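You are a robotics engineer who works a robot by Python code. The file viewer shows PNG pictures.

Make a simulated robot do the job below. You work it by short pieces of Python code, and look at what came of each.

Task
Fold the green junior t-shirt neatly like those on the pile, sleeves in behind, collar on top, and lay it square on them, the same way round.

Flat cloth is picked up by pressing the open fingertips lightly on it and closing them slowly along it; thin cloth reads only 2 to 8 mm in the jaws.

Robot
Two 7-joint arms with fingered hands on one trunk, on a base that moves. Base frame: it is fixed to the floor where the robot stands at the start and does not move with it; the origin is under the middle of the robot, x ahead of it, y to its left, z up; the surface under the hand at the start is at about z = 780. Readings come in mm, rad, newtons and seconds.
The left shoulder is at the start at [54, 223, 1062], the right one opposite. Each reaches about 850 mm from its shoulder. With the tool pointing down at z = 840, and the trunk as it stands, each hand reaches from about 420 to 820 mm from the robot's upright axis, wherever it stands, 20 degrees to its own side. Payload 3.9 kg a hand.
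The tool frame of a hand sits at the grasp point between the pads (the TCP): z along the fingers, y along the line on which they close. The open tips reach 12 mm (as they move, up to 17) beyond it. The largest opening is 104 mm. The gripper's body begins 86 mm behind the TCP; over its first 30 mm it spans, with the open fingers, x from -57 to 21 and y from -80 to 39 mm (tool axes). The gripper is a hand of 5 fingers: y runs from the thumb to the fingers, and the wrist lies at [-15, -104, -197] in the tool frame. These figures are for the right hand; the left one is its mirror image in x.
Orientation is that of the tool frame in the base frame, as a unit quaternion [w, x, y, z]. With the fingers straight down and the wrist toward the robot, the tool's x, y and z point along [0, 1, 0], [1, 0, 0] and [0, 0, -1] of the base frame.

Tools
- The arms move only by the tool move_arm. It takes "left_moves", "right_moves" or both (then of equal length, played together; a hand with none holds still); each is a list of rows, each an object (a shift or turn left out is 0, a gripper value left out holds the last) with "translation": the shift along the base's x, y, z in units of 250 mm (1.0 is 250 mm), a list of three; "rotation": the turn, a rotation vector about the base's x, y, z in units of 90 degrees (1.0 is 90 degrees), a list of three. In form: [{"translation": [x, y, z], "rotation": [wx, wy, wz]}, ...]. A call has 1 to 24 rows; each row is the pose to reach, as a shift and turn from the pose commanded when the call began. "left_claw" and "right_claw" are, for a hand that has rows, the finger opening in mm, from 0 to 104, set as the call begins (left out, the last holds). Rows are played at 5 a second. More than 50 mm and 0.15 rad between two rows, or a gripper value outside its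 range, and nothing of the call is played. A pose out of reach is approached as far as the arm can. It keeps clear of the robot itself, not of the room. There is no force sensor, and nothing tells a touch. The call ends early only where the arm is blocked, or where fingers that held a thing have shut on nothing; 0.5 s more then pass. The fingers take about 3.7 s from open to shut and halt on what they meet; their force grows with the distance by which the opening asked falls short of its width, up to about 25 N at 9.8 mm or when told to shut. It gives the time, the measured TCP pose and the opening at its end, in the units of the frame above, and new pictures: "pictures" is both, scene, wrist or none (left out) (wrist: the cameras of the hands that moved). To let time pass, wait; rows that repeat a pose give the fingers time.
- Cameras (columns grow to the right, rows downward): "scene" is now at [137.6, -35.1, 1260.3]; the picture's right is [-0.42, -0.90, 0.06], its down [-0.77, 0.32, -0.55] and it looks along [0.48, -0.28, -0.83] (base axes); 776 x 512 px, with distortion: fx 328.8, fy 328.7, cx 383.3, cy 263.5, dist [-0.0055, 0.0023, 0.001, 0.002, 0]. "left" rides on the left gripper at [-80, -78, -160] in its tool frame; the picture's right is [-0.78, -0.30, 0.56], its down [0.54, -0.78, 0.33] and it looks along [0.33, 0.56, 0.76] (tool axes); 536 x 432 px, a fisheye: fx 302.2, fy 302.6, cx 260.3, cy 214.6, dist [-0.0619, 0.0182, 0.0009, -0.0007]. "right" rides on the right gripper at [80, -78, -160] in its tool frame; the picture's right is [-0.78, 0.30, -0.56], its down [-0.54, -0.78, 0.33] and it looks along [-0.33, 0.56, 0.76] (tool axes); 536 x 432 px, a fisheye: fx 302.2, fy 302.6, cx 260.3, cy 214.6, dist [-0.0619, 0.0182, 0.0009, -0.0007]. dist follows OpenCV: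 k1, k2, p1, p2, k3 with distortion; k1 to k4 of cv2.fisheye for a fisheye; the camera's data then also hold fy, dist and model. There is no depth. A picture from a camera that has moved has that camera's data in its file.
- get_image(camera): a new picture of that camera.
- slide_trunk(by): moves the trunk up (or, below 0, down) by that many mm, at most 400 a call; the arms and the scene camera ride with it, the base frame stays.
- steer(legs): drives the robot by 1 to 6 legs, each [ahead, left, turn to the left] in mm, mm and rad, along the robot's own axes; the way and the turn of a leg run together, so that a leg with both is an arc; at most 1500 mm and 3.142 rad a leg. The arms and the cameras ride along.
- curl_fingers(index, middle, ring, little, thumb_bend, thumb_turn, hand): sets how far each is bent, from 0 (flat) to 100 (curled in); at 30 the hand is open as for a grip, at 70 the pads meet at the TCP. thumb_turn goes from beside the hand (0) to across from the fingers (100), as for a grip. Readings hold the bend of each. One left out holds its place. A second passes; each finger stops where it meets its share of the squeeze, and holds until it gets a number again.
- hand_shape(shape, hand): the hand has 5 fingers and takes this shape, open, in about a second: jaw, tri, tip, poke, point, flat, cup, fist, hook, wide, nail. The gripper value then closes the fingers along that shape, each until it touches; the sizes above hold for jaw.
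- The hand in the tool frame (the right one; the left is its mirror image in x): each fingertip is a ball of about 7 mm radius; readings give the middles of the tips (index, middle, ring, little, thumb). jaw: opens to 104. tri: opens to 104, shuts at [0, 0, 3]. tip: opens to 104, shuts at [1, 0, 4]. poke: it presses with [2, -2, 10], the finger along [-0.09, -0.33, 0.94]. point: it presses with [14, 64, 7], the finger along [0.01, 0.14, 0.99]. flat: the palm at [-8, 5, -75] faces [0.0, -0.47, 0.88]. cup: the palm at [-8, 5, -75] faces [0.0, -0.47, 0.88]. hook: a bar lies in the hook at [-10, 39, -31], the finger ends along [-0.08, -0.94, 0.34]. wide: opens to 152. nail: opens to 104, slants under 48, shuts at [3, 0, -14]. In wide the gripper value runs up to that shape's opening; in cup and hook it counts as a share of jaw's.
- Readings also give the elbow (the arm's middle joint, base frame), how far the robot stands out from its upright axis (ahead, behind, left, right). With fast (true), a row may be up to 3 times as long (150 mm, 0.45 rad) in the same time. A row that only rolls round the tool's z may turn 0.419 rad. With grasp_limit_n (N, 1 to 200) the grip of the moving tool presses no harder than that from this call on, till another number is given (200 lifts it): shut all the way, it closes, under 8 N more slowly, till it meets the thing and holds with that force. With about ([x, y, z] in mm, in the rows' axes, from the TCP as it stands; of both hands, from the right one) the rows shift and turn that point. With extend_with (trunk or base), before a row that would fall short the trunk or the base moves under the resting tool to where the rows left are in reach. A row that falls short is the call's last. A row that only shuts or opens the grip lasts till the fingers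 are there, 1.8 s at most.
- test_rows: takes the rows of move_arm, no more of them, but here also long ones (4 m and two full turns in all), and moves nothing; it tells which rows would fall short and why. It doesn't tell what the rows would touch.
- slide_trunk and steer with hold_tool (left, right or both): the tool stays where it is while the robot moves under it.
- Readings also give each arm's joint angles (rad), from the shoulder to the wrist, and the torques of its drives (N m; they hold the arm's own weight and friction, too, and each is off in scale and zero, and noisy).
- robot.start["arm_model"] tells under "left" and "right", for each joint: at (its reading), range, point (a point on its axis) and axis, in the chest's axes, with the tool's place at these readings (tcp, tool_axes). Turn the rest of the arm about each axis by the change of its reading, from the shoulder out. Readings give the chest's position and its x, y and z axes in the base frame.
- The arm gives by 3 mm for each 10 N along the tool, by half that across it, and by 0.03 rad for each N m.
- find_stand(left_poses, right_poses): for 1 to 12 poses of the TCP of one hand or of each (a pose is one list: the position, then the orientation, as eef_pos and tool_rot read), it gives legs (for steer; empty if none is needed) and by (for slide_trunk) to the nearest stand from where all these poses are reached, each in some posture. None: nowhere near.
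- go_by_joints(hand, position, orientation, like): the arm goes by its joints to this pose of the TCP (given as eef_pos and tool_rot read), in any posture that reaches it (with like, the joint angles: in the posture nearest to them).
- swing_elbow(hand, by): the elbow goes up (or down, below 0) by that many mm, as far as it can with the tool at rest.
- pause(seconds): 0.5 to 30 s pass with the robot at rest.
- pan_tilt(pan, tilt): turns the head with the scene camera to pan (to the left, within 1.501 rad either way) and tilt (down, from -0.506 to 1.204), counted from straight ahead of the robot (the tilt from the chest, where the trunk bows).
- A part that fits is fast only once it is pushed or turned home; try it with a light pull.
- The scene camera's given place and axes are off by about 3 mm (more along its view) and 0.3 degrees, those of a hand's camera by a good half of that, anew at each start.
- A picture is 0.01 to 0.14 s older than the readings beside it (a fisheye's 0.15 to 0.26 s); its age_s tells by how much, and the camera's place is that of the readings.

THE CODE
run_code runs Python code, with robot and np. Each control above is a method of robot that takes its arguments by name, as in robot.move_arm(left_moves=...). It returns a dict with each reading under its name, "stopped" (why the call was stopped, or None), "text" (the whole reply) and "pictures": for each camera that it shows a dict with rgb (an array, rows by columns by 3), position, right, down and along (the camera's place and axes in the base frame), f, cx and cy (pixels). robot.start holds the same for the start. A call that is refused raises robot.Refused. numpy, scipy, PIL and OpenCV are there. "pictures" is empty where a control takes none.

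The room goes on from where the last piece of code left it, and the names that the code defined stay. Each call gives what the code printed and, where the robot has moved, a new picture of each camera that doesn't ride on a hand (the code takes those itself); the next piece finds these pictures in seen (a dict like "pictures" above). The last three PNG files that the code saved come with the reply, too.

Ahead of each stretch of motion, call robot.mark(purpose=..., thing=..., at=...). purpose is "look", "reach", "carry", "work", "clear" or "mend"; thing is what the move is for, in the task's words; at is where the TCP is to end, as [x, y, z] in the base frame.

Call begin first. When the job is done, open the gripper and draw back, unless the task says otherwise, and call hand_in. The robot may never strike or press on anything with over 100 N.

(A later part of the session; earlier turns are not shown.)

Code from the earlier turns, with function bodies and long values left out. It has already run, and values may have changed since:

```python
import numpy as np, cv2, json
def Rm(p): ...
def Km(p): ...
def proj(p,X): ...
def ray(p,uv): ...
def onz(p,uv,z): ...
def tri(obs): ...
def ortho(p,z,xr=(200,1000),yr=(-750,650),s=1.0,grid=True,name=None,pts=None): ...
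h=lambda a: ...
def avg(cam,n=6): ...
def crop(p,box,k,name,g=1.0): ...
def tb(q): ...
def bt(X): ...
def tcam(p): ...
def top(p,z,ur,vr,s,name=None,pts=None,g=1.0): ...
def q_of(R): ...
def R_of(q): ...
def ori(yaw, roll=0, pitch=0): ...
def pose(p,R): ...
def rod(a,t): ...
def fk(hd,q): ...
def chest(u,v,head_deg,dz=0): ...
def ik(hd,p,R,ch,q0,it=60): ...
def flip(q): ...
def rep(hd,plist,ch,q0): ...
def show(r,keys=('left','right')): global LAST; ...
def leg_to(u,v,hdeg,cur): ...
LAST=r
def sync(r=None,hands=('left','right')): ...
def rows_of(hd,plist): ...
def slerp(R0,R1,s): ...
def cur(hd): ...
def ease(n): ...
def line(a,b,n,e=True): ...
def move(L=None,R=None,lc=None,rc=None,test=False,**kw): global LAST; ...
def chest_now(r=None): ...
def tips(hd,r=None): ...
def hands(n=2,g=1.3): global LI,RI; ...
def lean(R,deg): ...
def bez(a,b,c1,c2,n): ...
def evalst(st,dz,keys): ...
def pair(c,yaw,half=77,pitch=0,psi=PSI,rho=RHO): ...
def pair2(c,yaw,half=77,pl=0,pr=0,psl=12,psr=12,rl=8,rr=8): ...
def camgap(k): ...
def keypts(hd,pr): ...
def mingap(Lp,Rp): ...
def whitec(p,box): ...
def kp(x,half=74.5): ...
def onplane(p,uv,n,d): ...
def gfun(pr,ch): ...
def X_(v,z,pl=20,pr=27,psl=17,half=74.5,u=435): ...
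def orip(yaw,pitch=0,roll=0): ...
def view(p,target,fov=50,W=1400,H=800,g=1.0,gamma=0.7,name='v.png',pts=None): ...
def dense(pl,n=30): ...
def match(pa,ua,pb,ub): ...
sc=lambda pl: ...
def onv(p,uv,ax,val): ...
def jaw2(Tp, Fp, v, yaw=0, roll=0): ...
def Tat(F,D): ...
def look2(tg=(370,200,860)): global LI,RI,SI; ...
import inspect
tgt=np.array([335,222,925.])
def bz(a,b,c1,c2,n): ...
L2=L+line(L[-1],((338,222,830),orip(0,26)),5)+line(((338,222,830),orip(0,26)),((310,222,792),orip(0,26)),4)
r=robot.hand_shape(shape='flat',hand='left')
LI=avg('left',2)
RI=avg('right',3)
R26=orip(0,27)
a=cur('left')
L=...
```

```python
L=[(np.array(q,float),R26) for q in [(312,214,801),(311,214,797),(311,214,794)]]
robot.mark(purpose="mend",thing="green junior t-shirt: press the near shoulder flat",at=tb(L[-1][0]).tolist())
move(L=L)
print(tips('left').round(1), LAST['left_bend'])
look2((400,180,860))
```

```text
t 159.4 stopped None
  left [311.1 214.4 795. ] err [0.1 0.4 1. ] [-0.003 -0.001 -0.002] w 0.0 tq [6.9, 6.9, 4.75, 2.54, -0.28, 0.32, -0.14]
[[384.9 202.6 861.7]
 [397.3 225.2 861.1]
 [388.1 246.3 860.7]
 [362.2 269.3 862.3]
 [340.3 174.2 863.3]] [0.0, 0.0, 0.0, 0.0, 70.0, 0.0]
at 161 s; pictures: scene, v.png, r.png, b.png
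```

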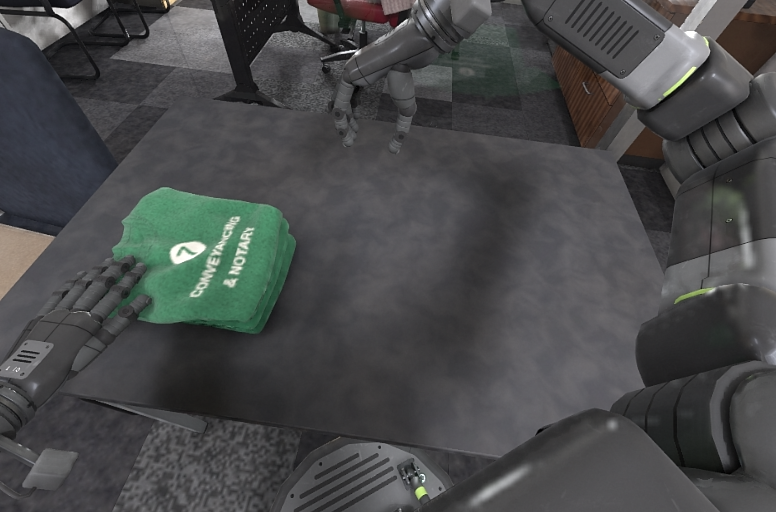

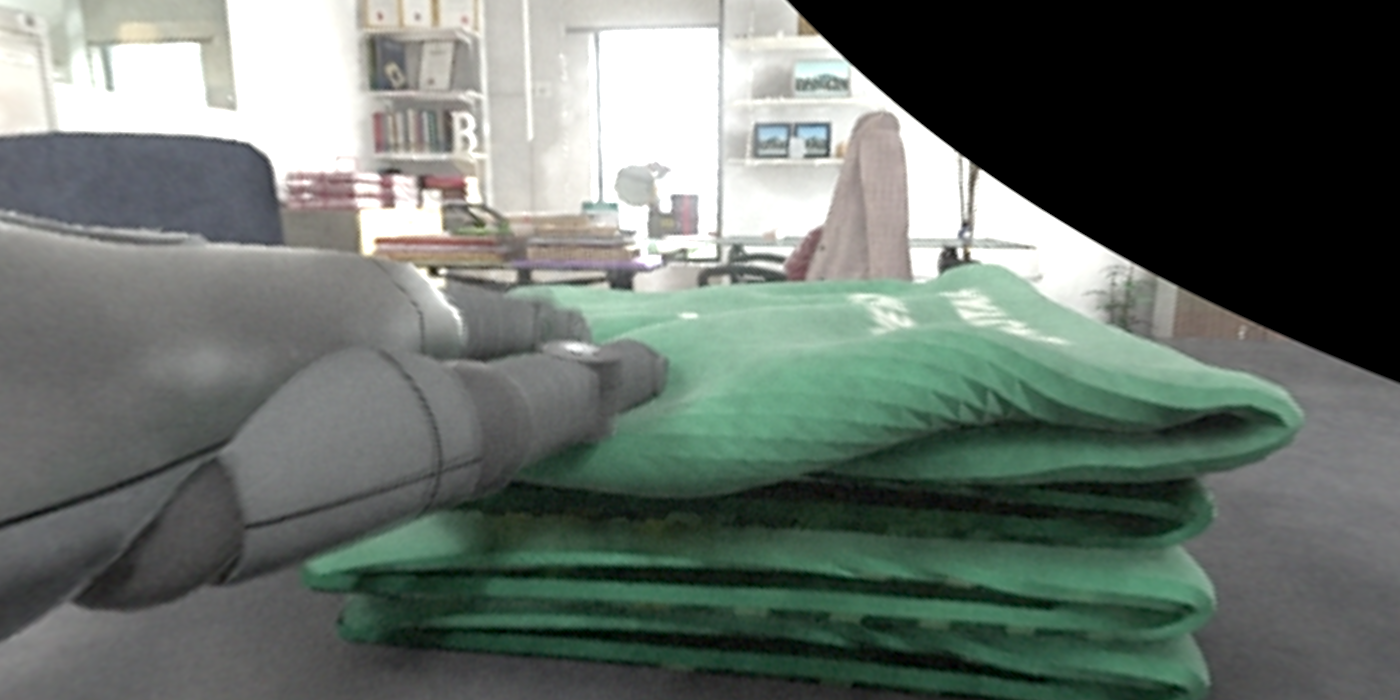

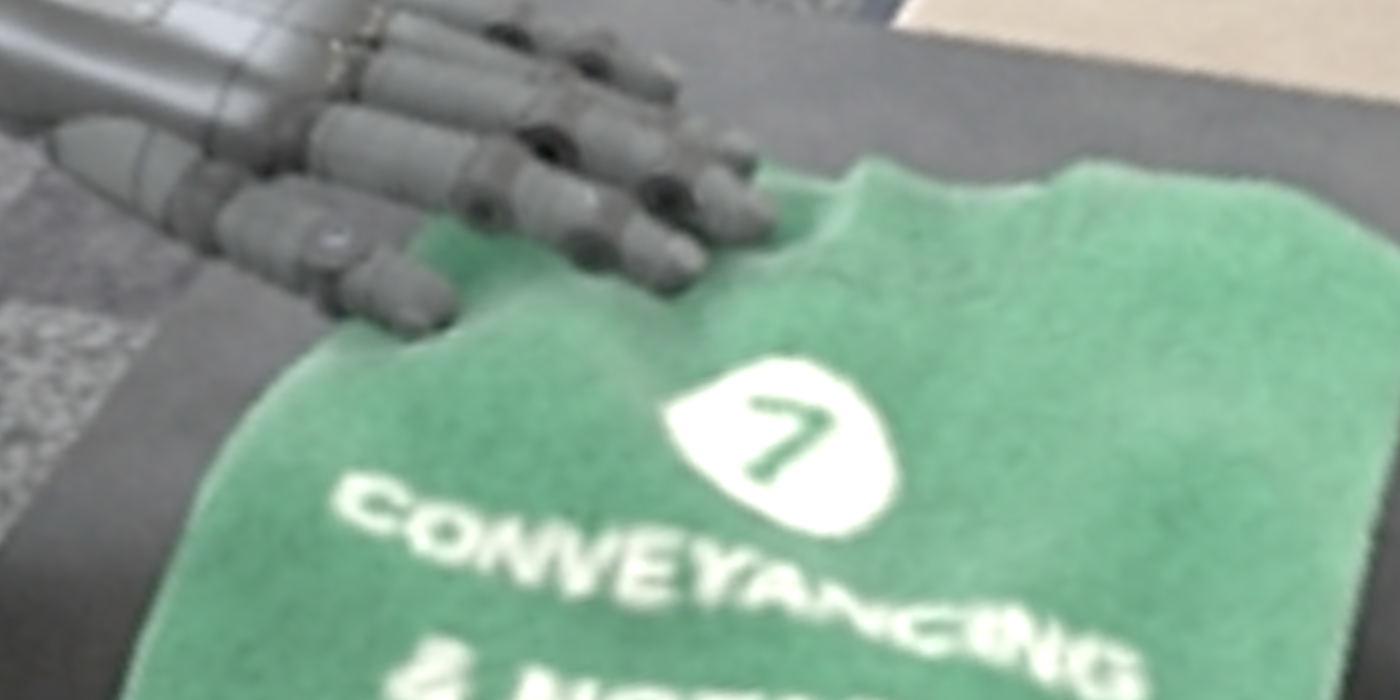

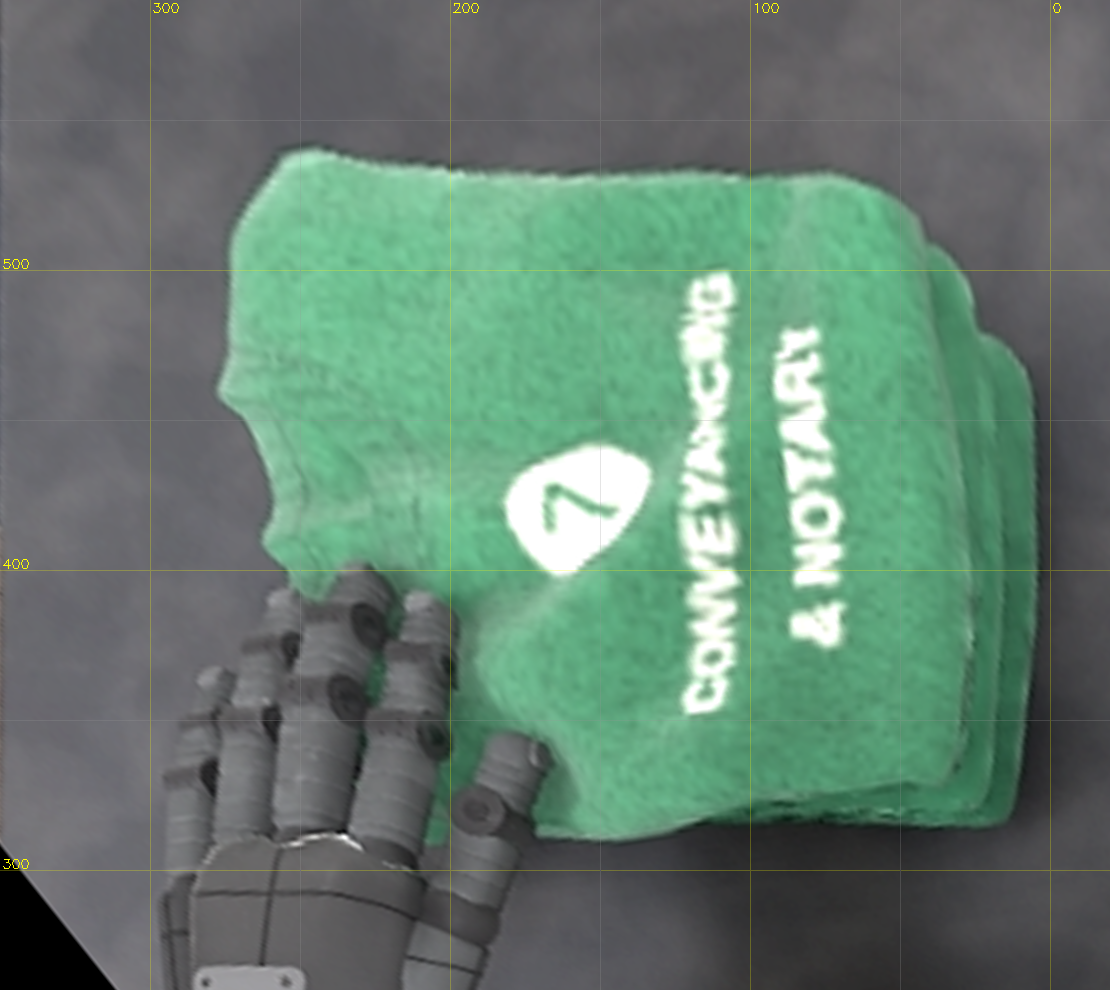

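```python
L=[(np.array(q,float),R26) for q in [(311,214,799),(311,214,807),(311,214,818),(311,216,832),(309,224,848),(305,240,862),(300,262,872),(296,282,877),(294,292,878)]]
move(L=L,test=True)
robot.mark(purpose="clear",thing="green junior t-shirt",at=tb(L[-1][0]).tolist())
move(L=L)
look2((400,180,860))
```

```text
every row is in reach
left fingertips at the last pose, as now bent (base frame): [[296.0, 357.0, 944.0], [301.0, 381.0, 944.0], [287.0, 400.0, 945.0], [258.0, 416.0, 946.0], [259.0, 318.0, 946.0]]
t 163.4 stopped None
  left [294.4 292.6 877.9] err [ 0.4  0.6 -0.1] [-0.003 -0.004 -0.003] w 0.0 tq [7.43, 5.83, 6.29, 0.75, 0.03, 1.06, -0.11]
at 163 s; pictures: scene, v.png, r.png, b.png
```

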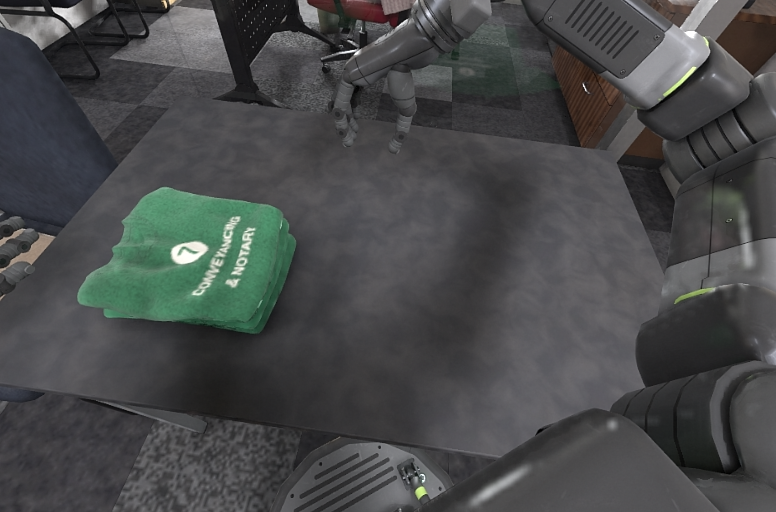

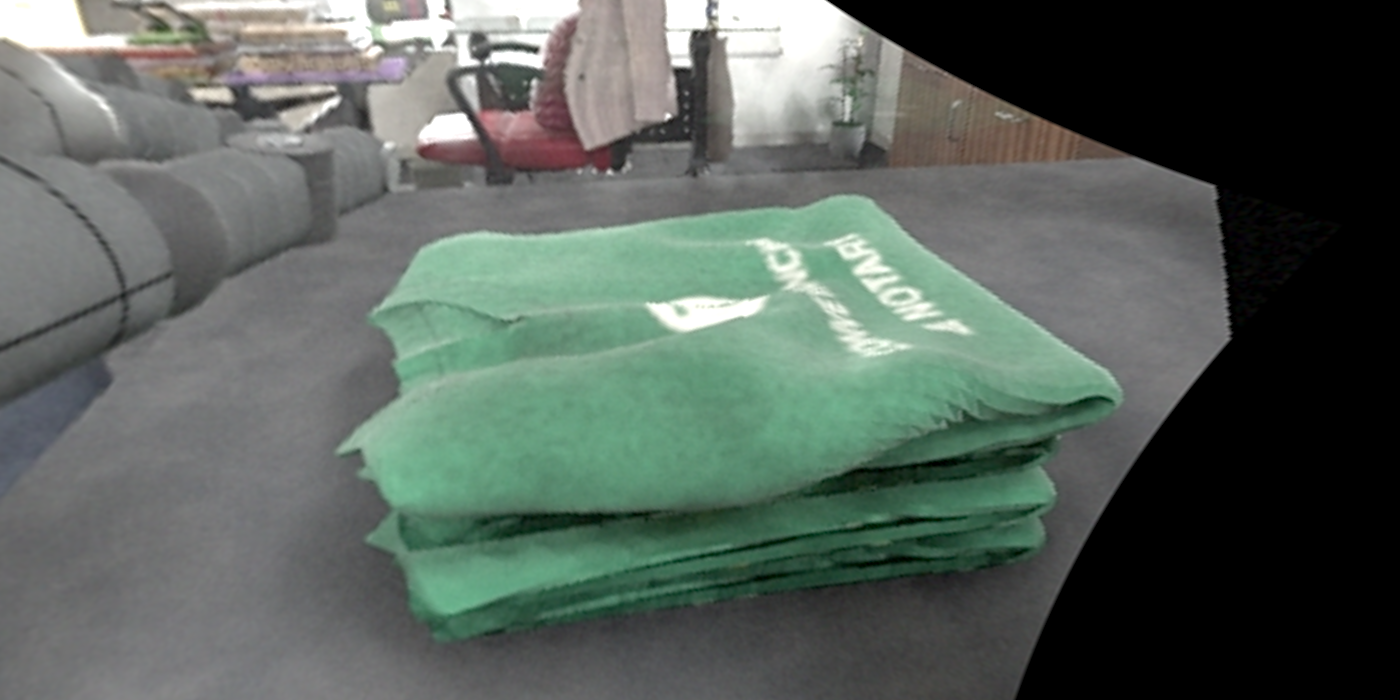

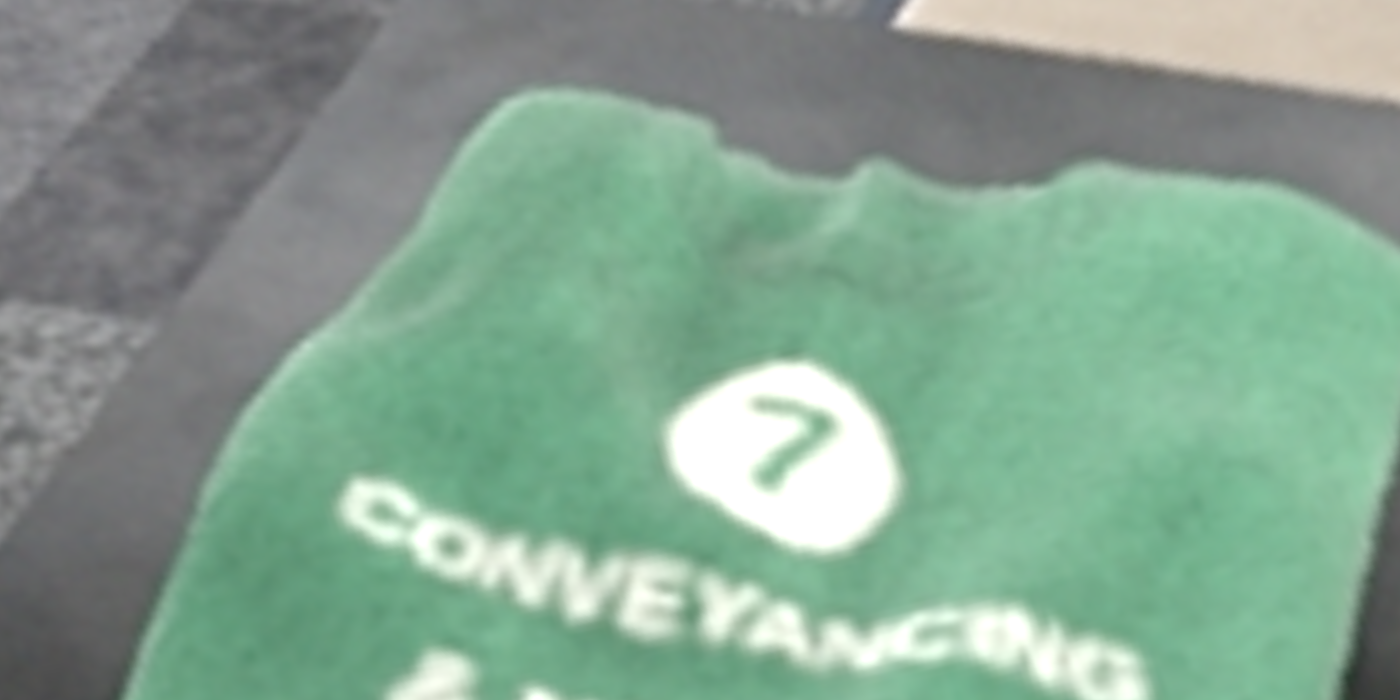

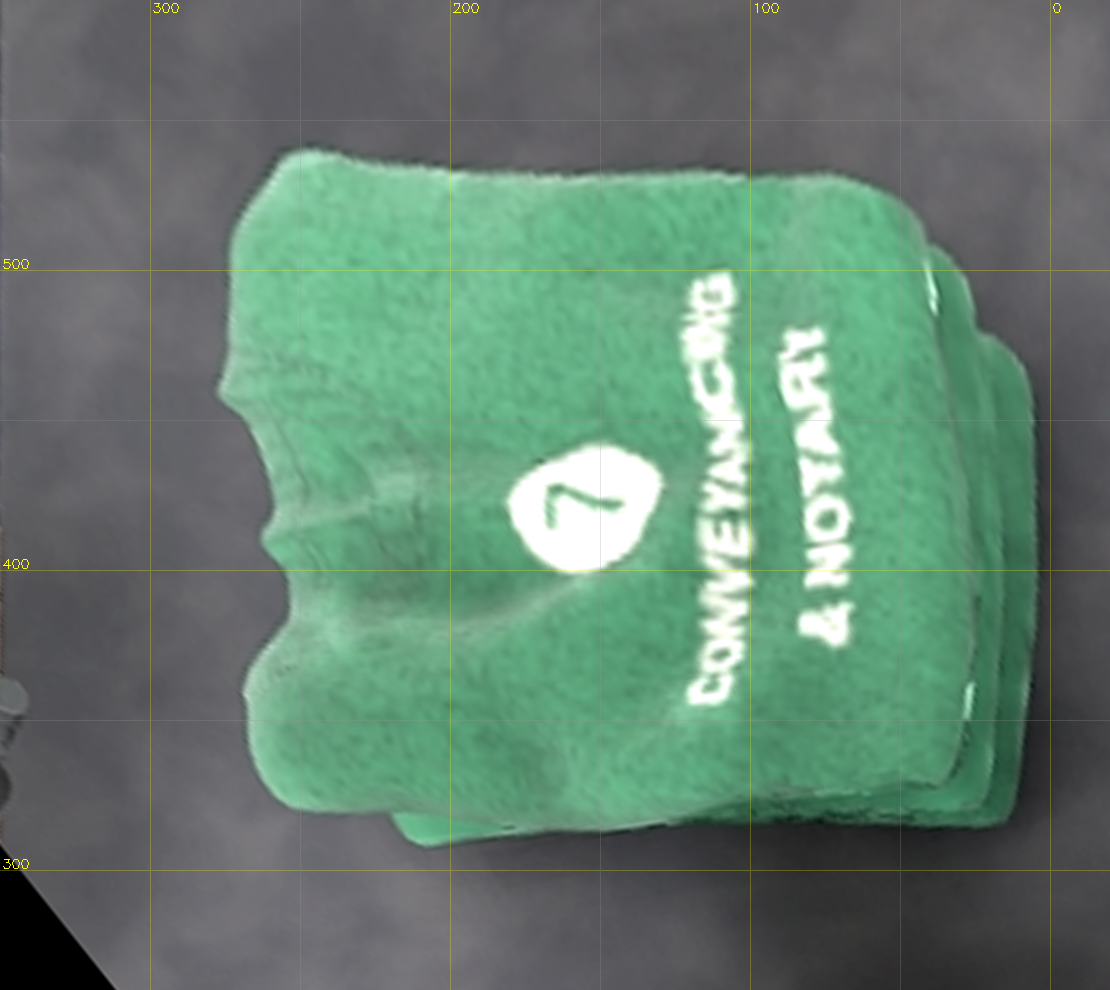

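```python
LI=avg('left',6);RI=avg('right',6);SI=avg('scene',6)
VL=view(LI,(420,160,845),fov=70,g=1.5,gamma=0.7,W=1500,H=900,name='v.png')
VR=view(RI,(432,150,845),fov=45,g=1.3,gamma=0.8,W=1300,H=1000,name='r.png')
VS=view(SI,(432,150,840),fov=42,g=1.3,gamma=0.8,W=1400,H=1000,name='s.png')
print(bt(LI['position']))
```

```text
[151.95756012 212.770275   984.2       ]
at 163 s; pictures: v.png, r.png, s.png
```

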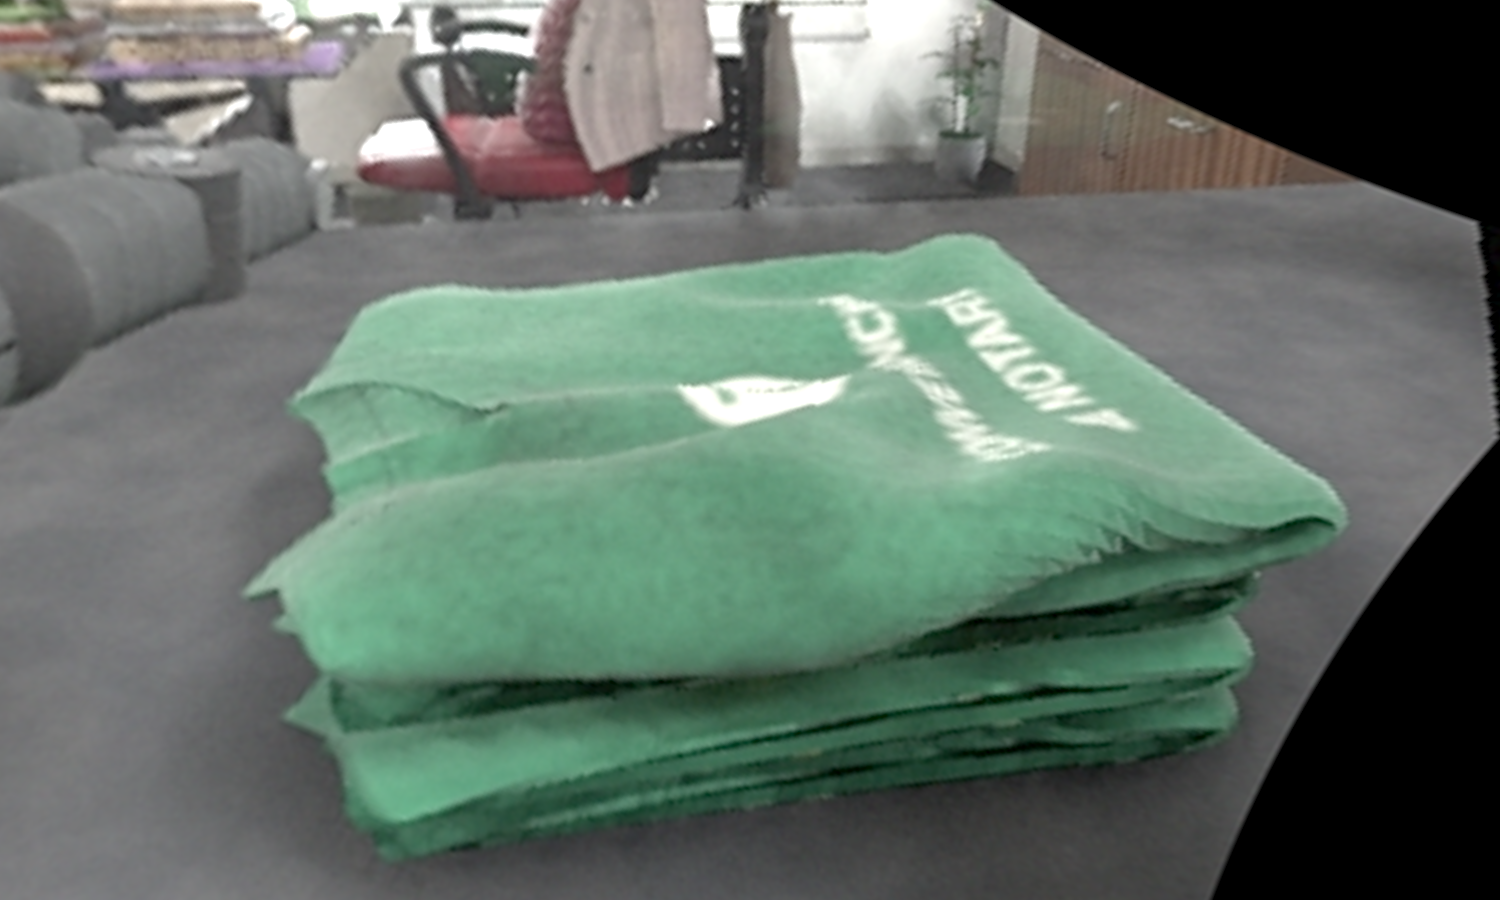

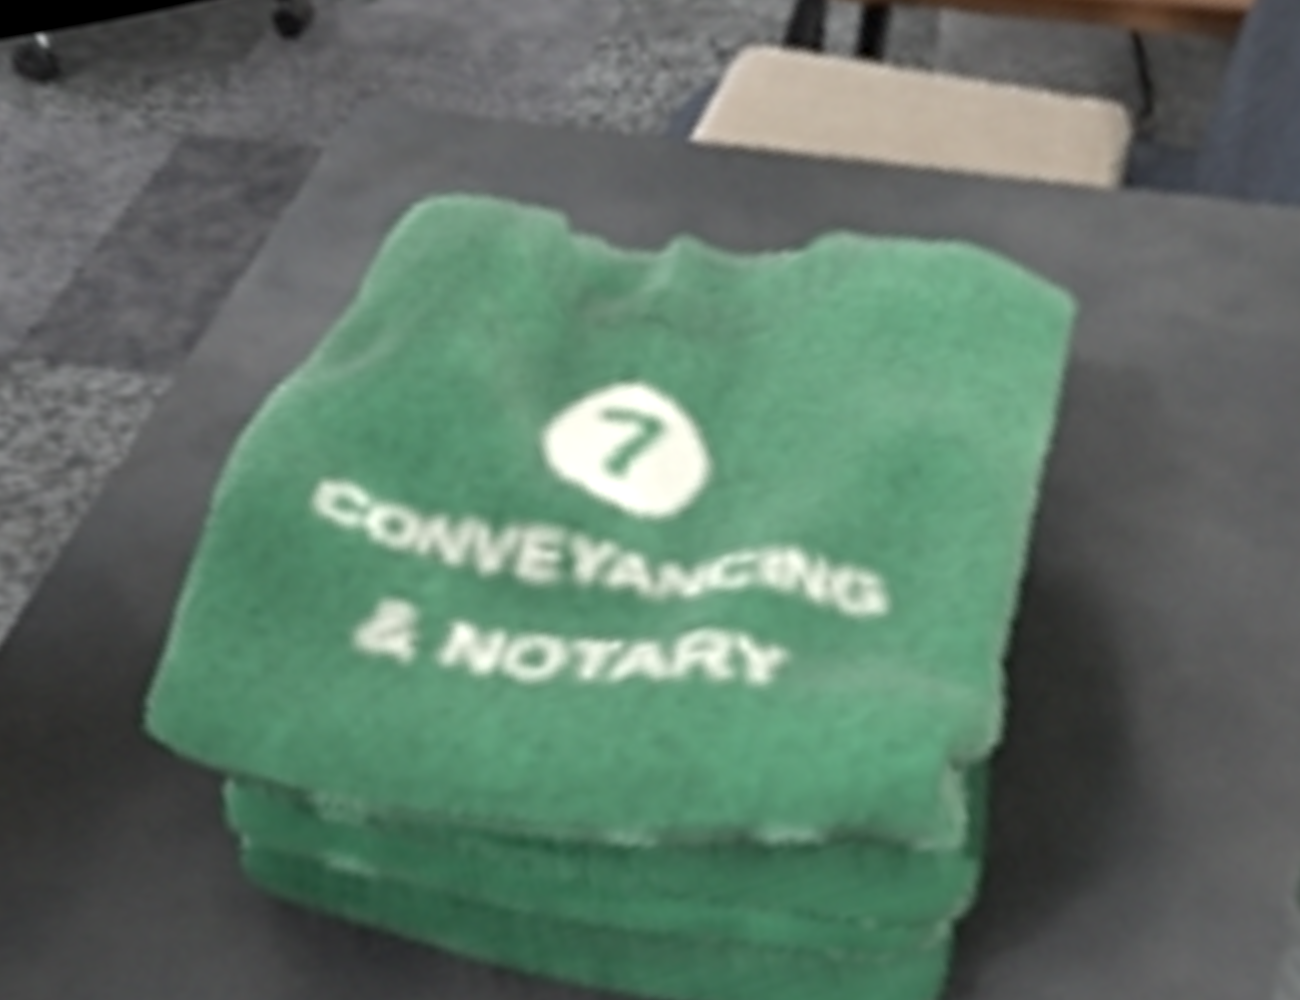

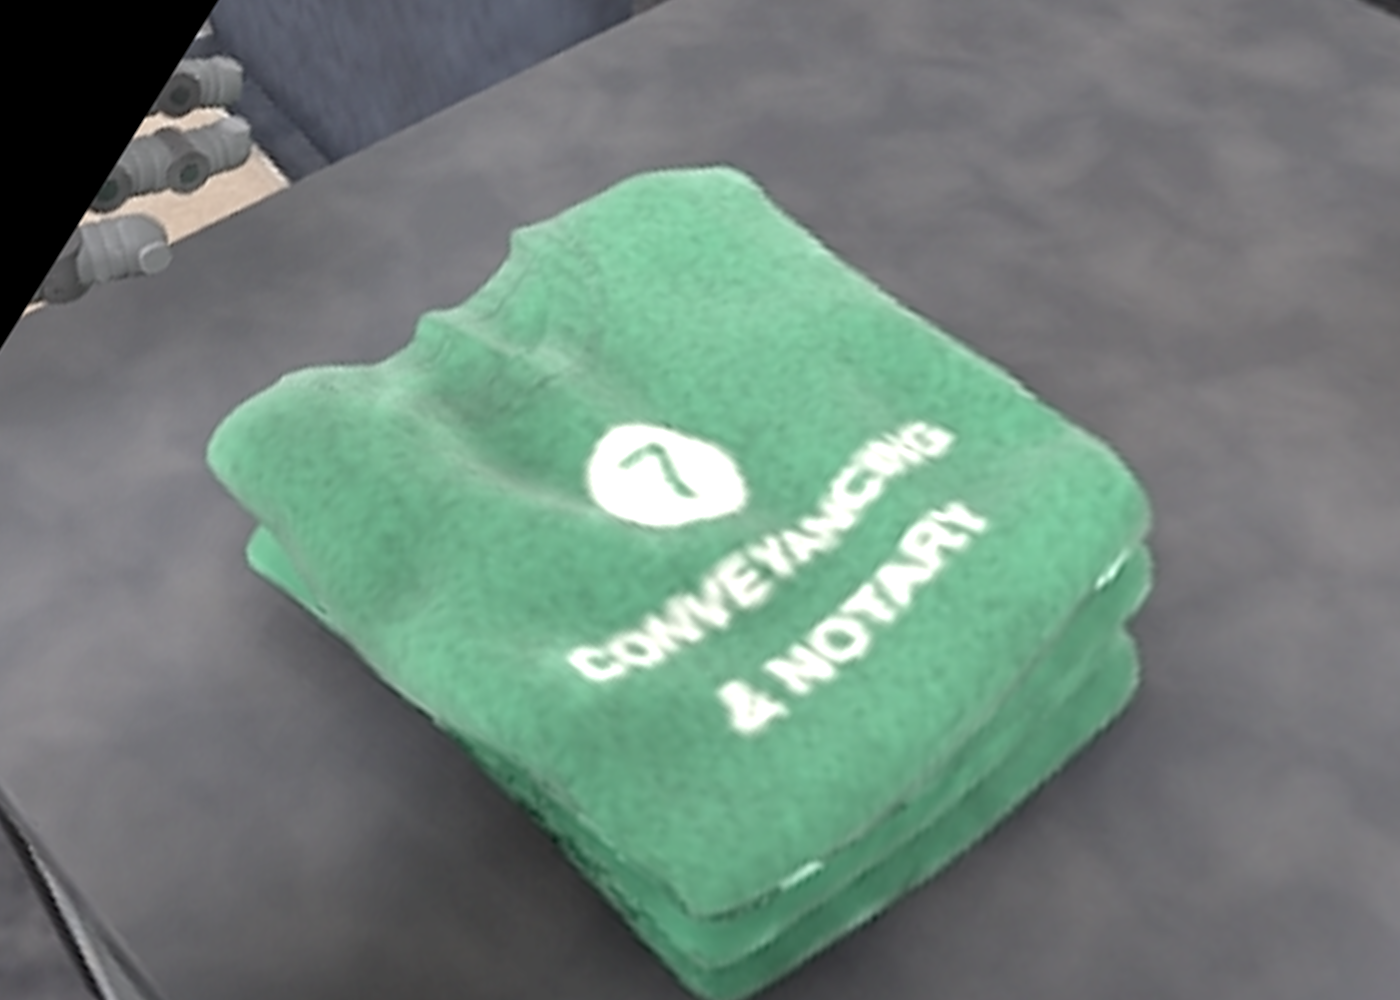

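```python
F={'logo7':[(VL,(760,392)),(VR,(628,442)),(VS,(662,472))],
'amp':[(VL,(1108,420)),(VR,(385,635)),(VS,(752,708))],
'C':[(VL,(1005,452)),(VR,(335,503)),(VS,(597,665))],
'G':[(VR,(868,600)),(VS,(935,437))],
'Y':[(VR,(768,665)),(VS,(970,517))],
'O':[(VL,(1035,378)),(VR,(535,660)),(VS,(842,640))],
'farneck':[(VL,(290,405)),(VR,(835,235)),(VS,(515,235))],
'backneck bump':[(VL,(325,467)),(VR,(683,238)),(VS,(422,317))],
'nearneck':[(VL,(245,597)),(VR,(562,215)),(VS,(282,378))],
'near fold corner':[(VL,(1345,520)),(VR,(148,725)),(VS,(705,912))],
'far shoulder':[(VR,(1075,303)),(VS,(735,170))],
'far shoulder2':[(VL,(362,310)),(VR,(965,243)),(VS,(640,173))],
'near shoulder':[(VL,(328,672)),(VR,(425,203)),(VS,(208,452))],
'far fold corner':[(VR,(965,838)),(VS,(1150,530))],
'far fold hump':[(VL,(965,236)),(VR,(940,730)),(VS,(1100,470))],
}
for k,o in F.items():
    X,e=tri(o); print(k,bt(X).round(0),e)
# silhouette of near hump in left cam
for uv in [(400,490),(600,460),(700,435),(1100,450)]:
    d=bt(ray(VL,uv)[0]);o=bt(VL['position'])
    print(uv,[ (o+d*(u-o[0])/d[0]).round(0).tolist() for u in (340,355,370,385)])
for uv in [(330,680),(500,682),(700,678),(850,660),(1000,600)]:
    d=bt(ray(VL,uv)[0]);o=bt(VL['position'])
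    print(uv,[ (o+d*(u-o[0])/d[0]).round(0).tolist() for u in (310,320,330)])
for uv in [(430,288),(600,284),(800,258),(965,236)]:
    d=bt(ray(VL,uv)[0]);o=bt(VL['position'])
    print(uv,[ (o+d*(u-o[0])/d[0]).round(0).tolist() for u in (500,515,530)])
```

```text
logo7 [423. 156. 859.] [2.0, 1.6, 3.4]
amp [381.  71. 863.] [1.8, 1.0, 2.7]
C [357. 109. 868.] [3.9, 0.7, 3.8]
G [496. 113. 855.] [1.7, 1.7]
Y [475.  80. 862.] [2.3, 2.3]
O [418.  74. 859.] [2.3, 1.1, 3.3]
farneck [467. 290. 846.] [4.3, 0.4, 4.0]
backneck bump [417. 273. 849.] [3.9, 1.3, 4.3]
nearneck [369. 286. 842.] [3.0, 2.7, 5.3]
near fold corner [333.  37. 857.] [1.5, 1.6, 2.9]
far shoulder [547. 260. 848.] [2.1, 2.1]
far shoulder2 [511. 272. 860.] [3.6, 0.0, 3.5]
near shoulder [328. 262. 853.] [1.3, 4.9, 4.3]
far fold corner [525.  50. 845.] [3.8, 3.8]
far fold hump [514.  61. 873.] [2.9, 3.1, 5.2]
(400, 490) [[340.0, 244.0, 885.0], [355.0, 246.0, 877.0], [370.0, 249.0, 869.0], [385.0, 251.0, 861.0]]
(600, 460) [[340.0, 206.0, 887.0], [355.0, 205.0, 880.0], [370.0, 205.0, 872.0], [385.0, 204.0, 864.0]]
(700, 435) [[340.0, 186.0, 891.0], [355.0, 184.0, 883.0], [370.0, 182.0, 876.0], [385.0, 179.0, 869.0]]
(1100, 450) [[340.0, 99.0, 879.0], [355.0, 89.0, 871.0], [370.0, 80.0, 862.0], [385.0, 71.0, 854.0]]
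(330, 680) [[310.0, 256.0, 865.0], [320.0, 258.0, 857.0], [330.0, 261.0, 850.0]]
(500, 682) [[310.0, 227.0, 860.0], [320.0, 228.0, 852.0], [330.0, 229.0, 844.0]]
(700, 678) [[310.0, 191.0, 855.0], [320.0, 190.0, 847.0], [330.0, 188.0, 839.0]]
(850, 660) [[310.0, 162.0, 855.0], [320.0, 159.0, 847.0], [330.0, 156.0, 839.0]]
(1000, 600) [[310.0, 133.0, 865.0], [320.0, 128.0, 857.0], [330.0, 122.0, 850.0]]
(430, 288) [[500.0, 250.0, 873.0], [515.0, 252.0, 868.0], [530.0, 254.0, 863.0]]
(600, 284) [[500.0, 195.0, 871.0], [515.0, 195.0, 866.0], [530.0, 194.0, 861.0]]
(800, 258) [[500.0, 127.0, 876.0], [515.0, 123.0, 871.0], [530.0, 119.0, 866.0]]
(965, 236) [[500.0, 67.0, 880.0], [515.0, 61.0, 876.0], [530.0, 55.0, 871.0]]
at 163 s; pictures: none, as the robot has not moved
```

```python
pile=[(337,v,850) for v in range(40,261,20)]+[(529,v,850) for v in range(40,261,20)]+[(u,40,850) for u in range(337,530,24)]+[(374,285,850),(481,286,850)]
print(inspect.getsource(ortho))
top(RI,850,(280,590),(-20,330),3,'a.png',pts=np.array(pile),g=1.3)
top(SI,850,(280,590),(-20,330),3,'b.png',pts=np.array(pile),g=1.3)
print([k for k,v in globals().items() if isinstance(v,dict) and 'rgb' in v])
```

```text
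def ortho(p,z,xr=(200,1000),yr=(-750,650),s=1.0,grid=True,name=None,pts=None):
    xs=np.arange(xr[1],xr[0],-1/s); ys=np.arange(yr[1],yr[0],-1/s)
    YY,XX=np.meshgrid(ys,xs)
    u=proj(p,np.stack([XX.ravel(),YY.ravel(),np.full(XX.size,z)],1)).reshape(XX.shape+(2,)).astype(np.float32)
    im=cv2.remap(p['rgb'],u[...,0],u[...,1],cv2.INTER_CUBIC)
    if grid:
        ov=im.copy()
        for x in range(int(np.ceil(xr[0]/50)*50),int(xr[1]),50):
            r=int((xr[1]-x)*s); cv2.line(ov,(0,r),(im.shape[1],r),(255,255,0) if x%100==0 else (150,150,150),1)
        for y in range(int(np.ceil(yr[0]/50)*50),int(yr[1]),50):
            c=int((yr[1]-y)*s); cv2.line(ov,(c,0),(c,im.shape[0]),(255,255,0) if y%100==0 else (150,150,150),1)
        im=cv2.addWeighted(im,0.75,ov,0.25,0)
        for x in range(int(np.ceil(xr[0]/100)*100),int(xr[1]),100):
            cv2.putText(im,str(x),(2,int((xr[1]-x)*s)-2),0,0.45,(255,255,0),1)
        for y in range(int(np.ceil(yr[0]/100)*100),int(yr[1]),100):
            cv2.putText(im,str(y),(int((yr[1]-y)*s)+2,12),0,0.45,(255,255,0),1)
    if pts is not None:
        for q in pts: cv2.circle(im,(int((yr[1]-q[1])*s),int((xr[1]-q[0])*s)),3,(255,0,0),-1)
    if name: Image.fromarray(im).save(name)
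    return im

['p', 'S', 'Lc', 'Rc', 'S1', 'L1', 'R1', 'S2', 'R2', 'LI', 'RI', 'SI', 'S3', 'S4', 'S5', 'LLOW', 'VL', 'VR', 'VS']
at 163 s; pictures: a.png, b.png
```

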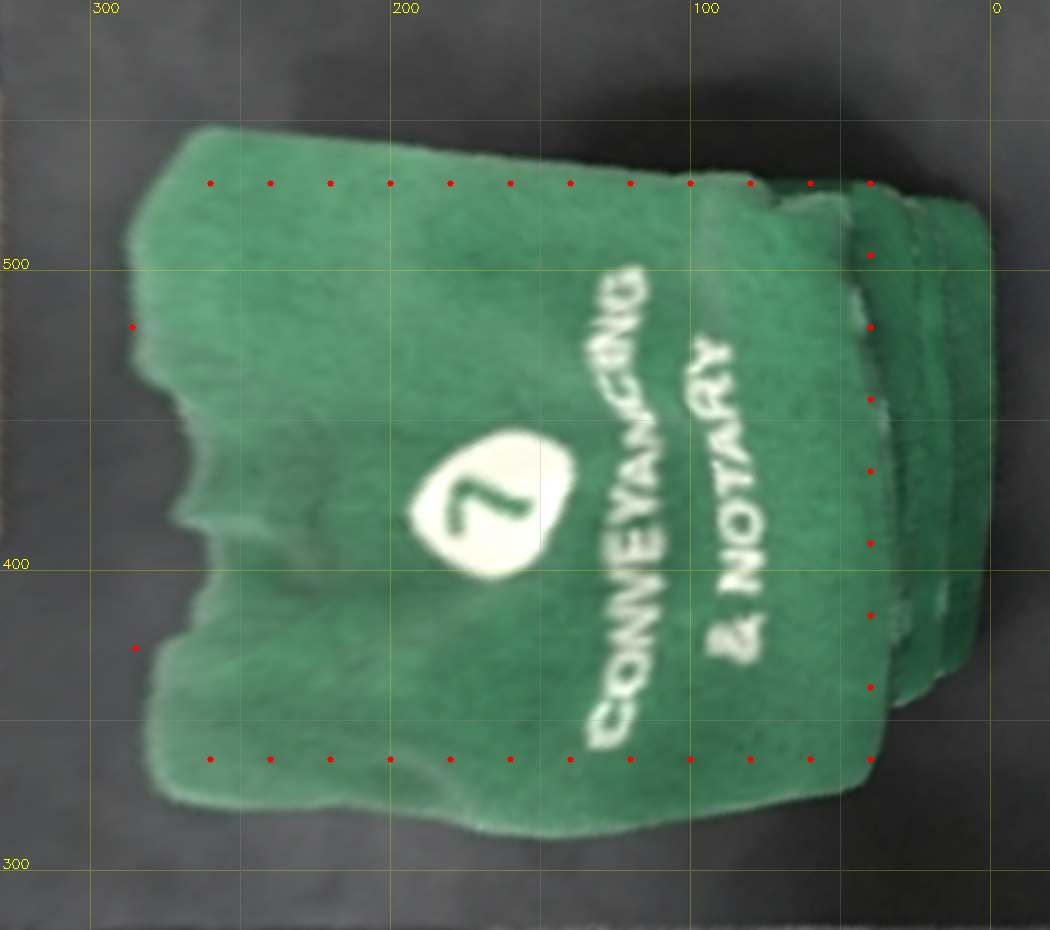

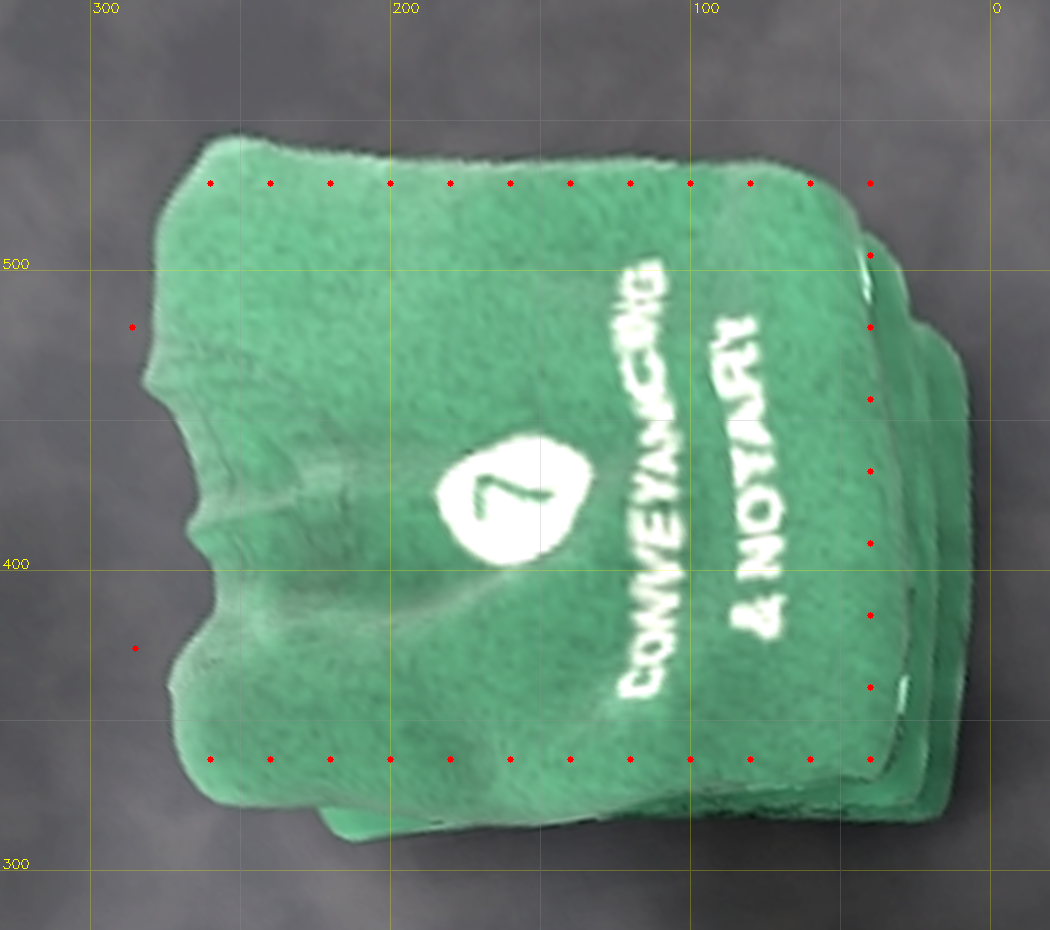

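```python
print(LAST['right_fingertips'],LAST['right_gripper_width'])
R90=ori(90,0)
a=cur('right'); b=((572,220,851),R90)
Rr=bez(a,b,(572,20,975),(580,220,935),13)
push=[(np.array([u,220,z],float),R90) for u,z in [(564,849.5),(556,849),(548,849),(540,849),(532,849),(526,849)]]
for q,_ in Rr: print(q.round(0))
r=move(R=Rr+push,test=True)
print(bt(np.array(LAST['right_fingertips'])@R90.T+tb((526,220,849))).round(1))
```

```text
[[6.2, 30.3, 4.1], [-11.5, 29.5, 4.2], [-28.0, 31.4, 0.7], [-43.0, 32.1, -12.2], [-0.2, -30.9, 3.0]] 45.9
[562. -74. 983.]
[564. -52. 981.]
[566. -24. 977.]
[568.  10. 971.]
[571.  48. 963.]
[573.  87. 952.]
[574. 125. 939.]
[575. 158. 924.]
[575. 184. 908.]
[575. 203. 892.]
[574. 214. 876.]
[573. 219. 862.]
[572. 220. 851.]
every row is in reach
right fingertips at the last pose, as now bent (base frame): [[450.0, 361.0, 845.0], [466.0, 365.0, 845.0], [483.0, 369.0, 848.0], [497.0, 374.0, 861.0], [469.0, 303.0, 846.0]]
[[519.8 250.3 844.9]
 [537.5 249.5 844.8]
 [554.  251.4 848.3]
 [569.  252.1 861.2]
 [526.2 189.1 846. ]]
at 163 s; pictures: scene
```

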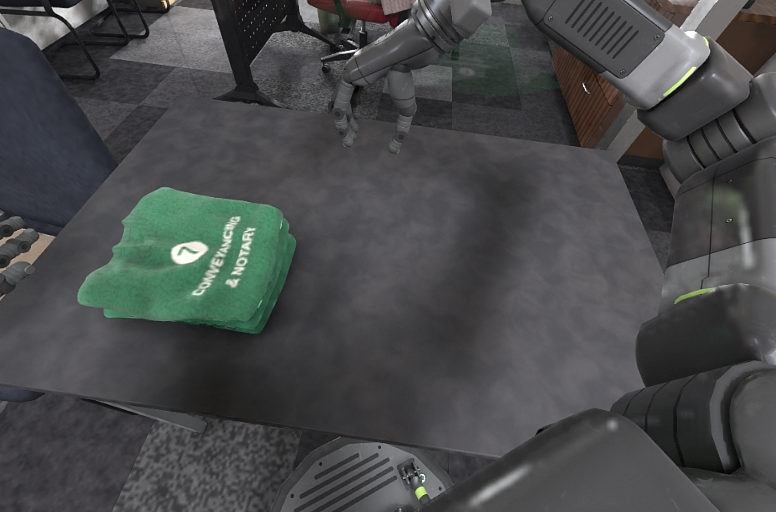

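```python
b=((572,216,850),R90)
Rr=bez(a,b,(572,20,975),(580,216,935),12)
robot.mark(purpose="mend",thing="green junior t-shirt: square the far shoulder",at=tb(b[0]).tolist())
move(R=Rr)
RI=avg('right',4); view(RI,(520,215,850),fov=70,g=1.5,name='r.png',H=1000)
LI=avg('left',3); view(LI,(480,200,855),fov=45,g=1.5,name='v.png',H=700)
print(bt(RI['position']),tips('right').round(1))
```

```text
t 167.0 stopped None
  right [572.  216.  849.9] err [ 0.  -0.  -0.1] [-0.006  0.001 -0.002] w 45.9 tq [21.4, 0.39, 6.86, 1.14, 0.23, 0.68, 0.06]
[ 492.91264229  139.49400369 1011.5       ] [[565.9 246.2 845.6]
 [583.6 245.4 845.5]
 [600.1 247.3 849. ]
 [615.1 248.  861.9]
 [572.2 185.  847.1]]
at 167 s; pictures: scene, r.png, v.png
```

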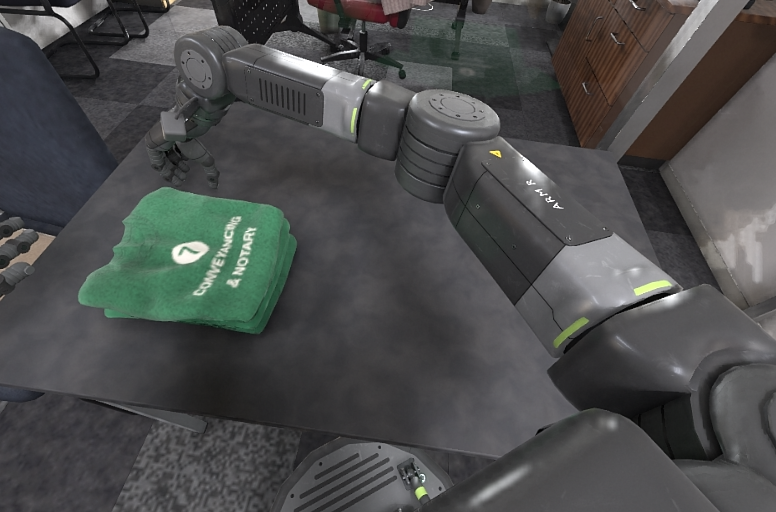

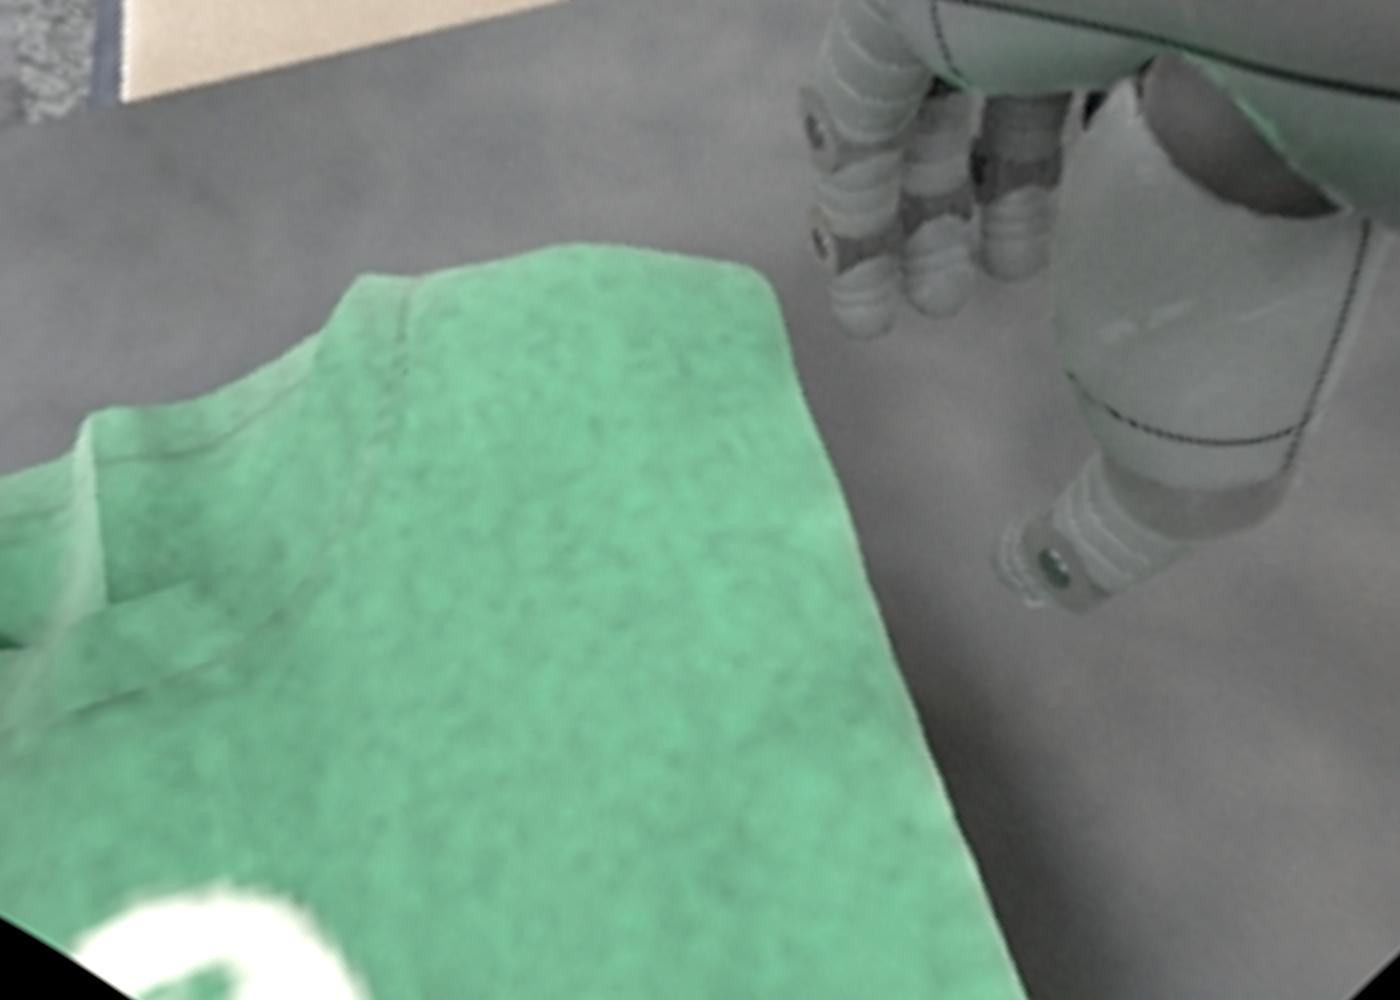

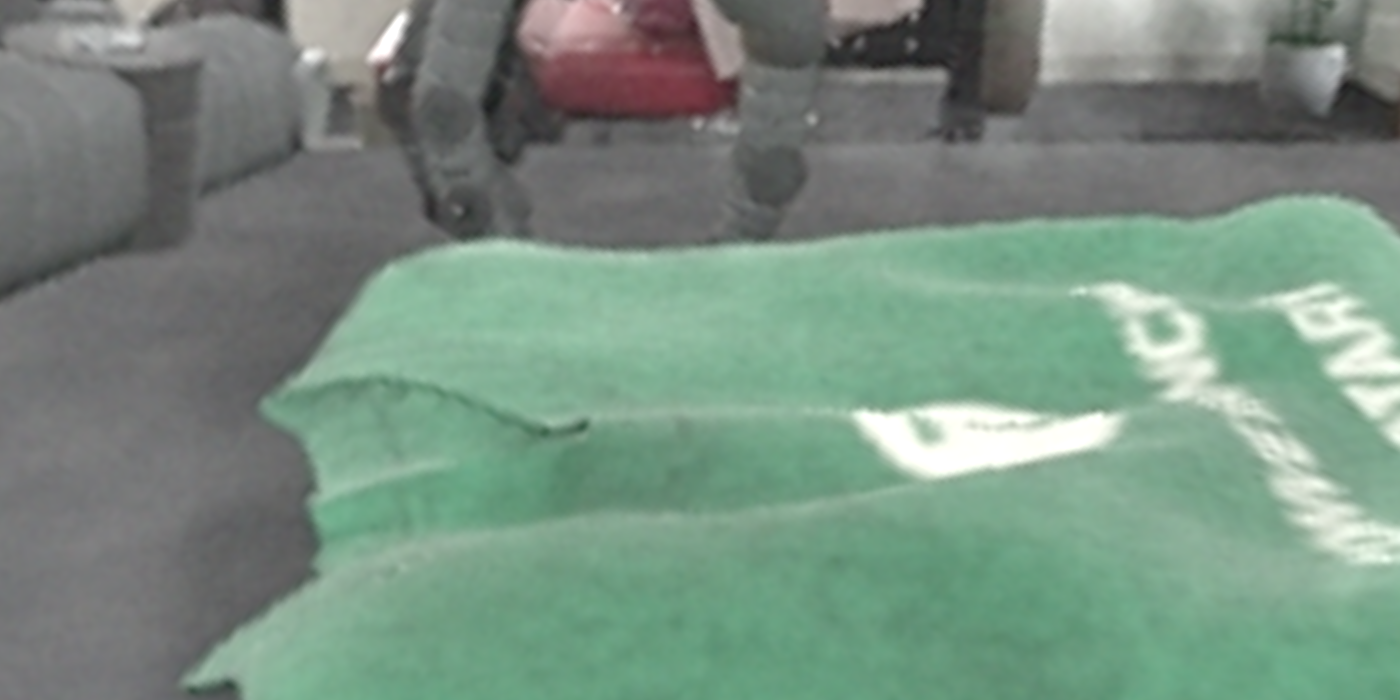

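```python
push=[(np.array([u,216,z],float),R90) for u,z in [(565,849.5),(557,849),(550,849),(543,849),(537,849),(532,849)]]
robot.mark(purpose="mend",thing="green junior t-shirt: square the far shoulder",at=tb(push[-1][0]).tolist())
move(R=push)
def look3(tg=(500,215,850)):
    global LI,RI,SI
    RI=avg('right',3); view(RI,tg,fov=75,g=1.5,name='r.png',H=900)
    LI=avg('left',3); view(LI,(430,170,855),fov=62,g=1.5,name='v.png',H=700)
    SI=avg('scene',3); top(SI,850,(280,590),(-20,330),3,'b.png',pts=np.array(pile),g=1.3)
look3()
```

```text
t 168.5 stopped None
  right [531.9 216.3 849.8] err [-0.1  0.3  0.8] [-0.006  0.001 -0.004] w 45.9 tq [20.45, -0.39, 7.21, 0.79, 0.18, 0.62, 0.13]
at 169 s; pictures: scene, r.png, v.png, b.png
```

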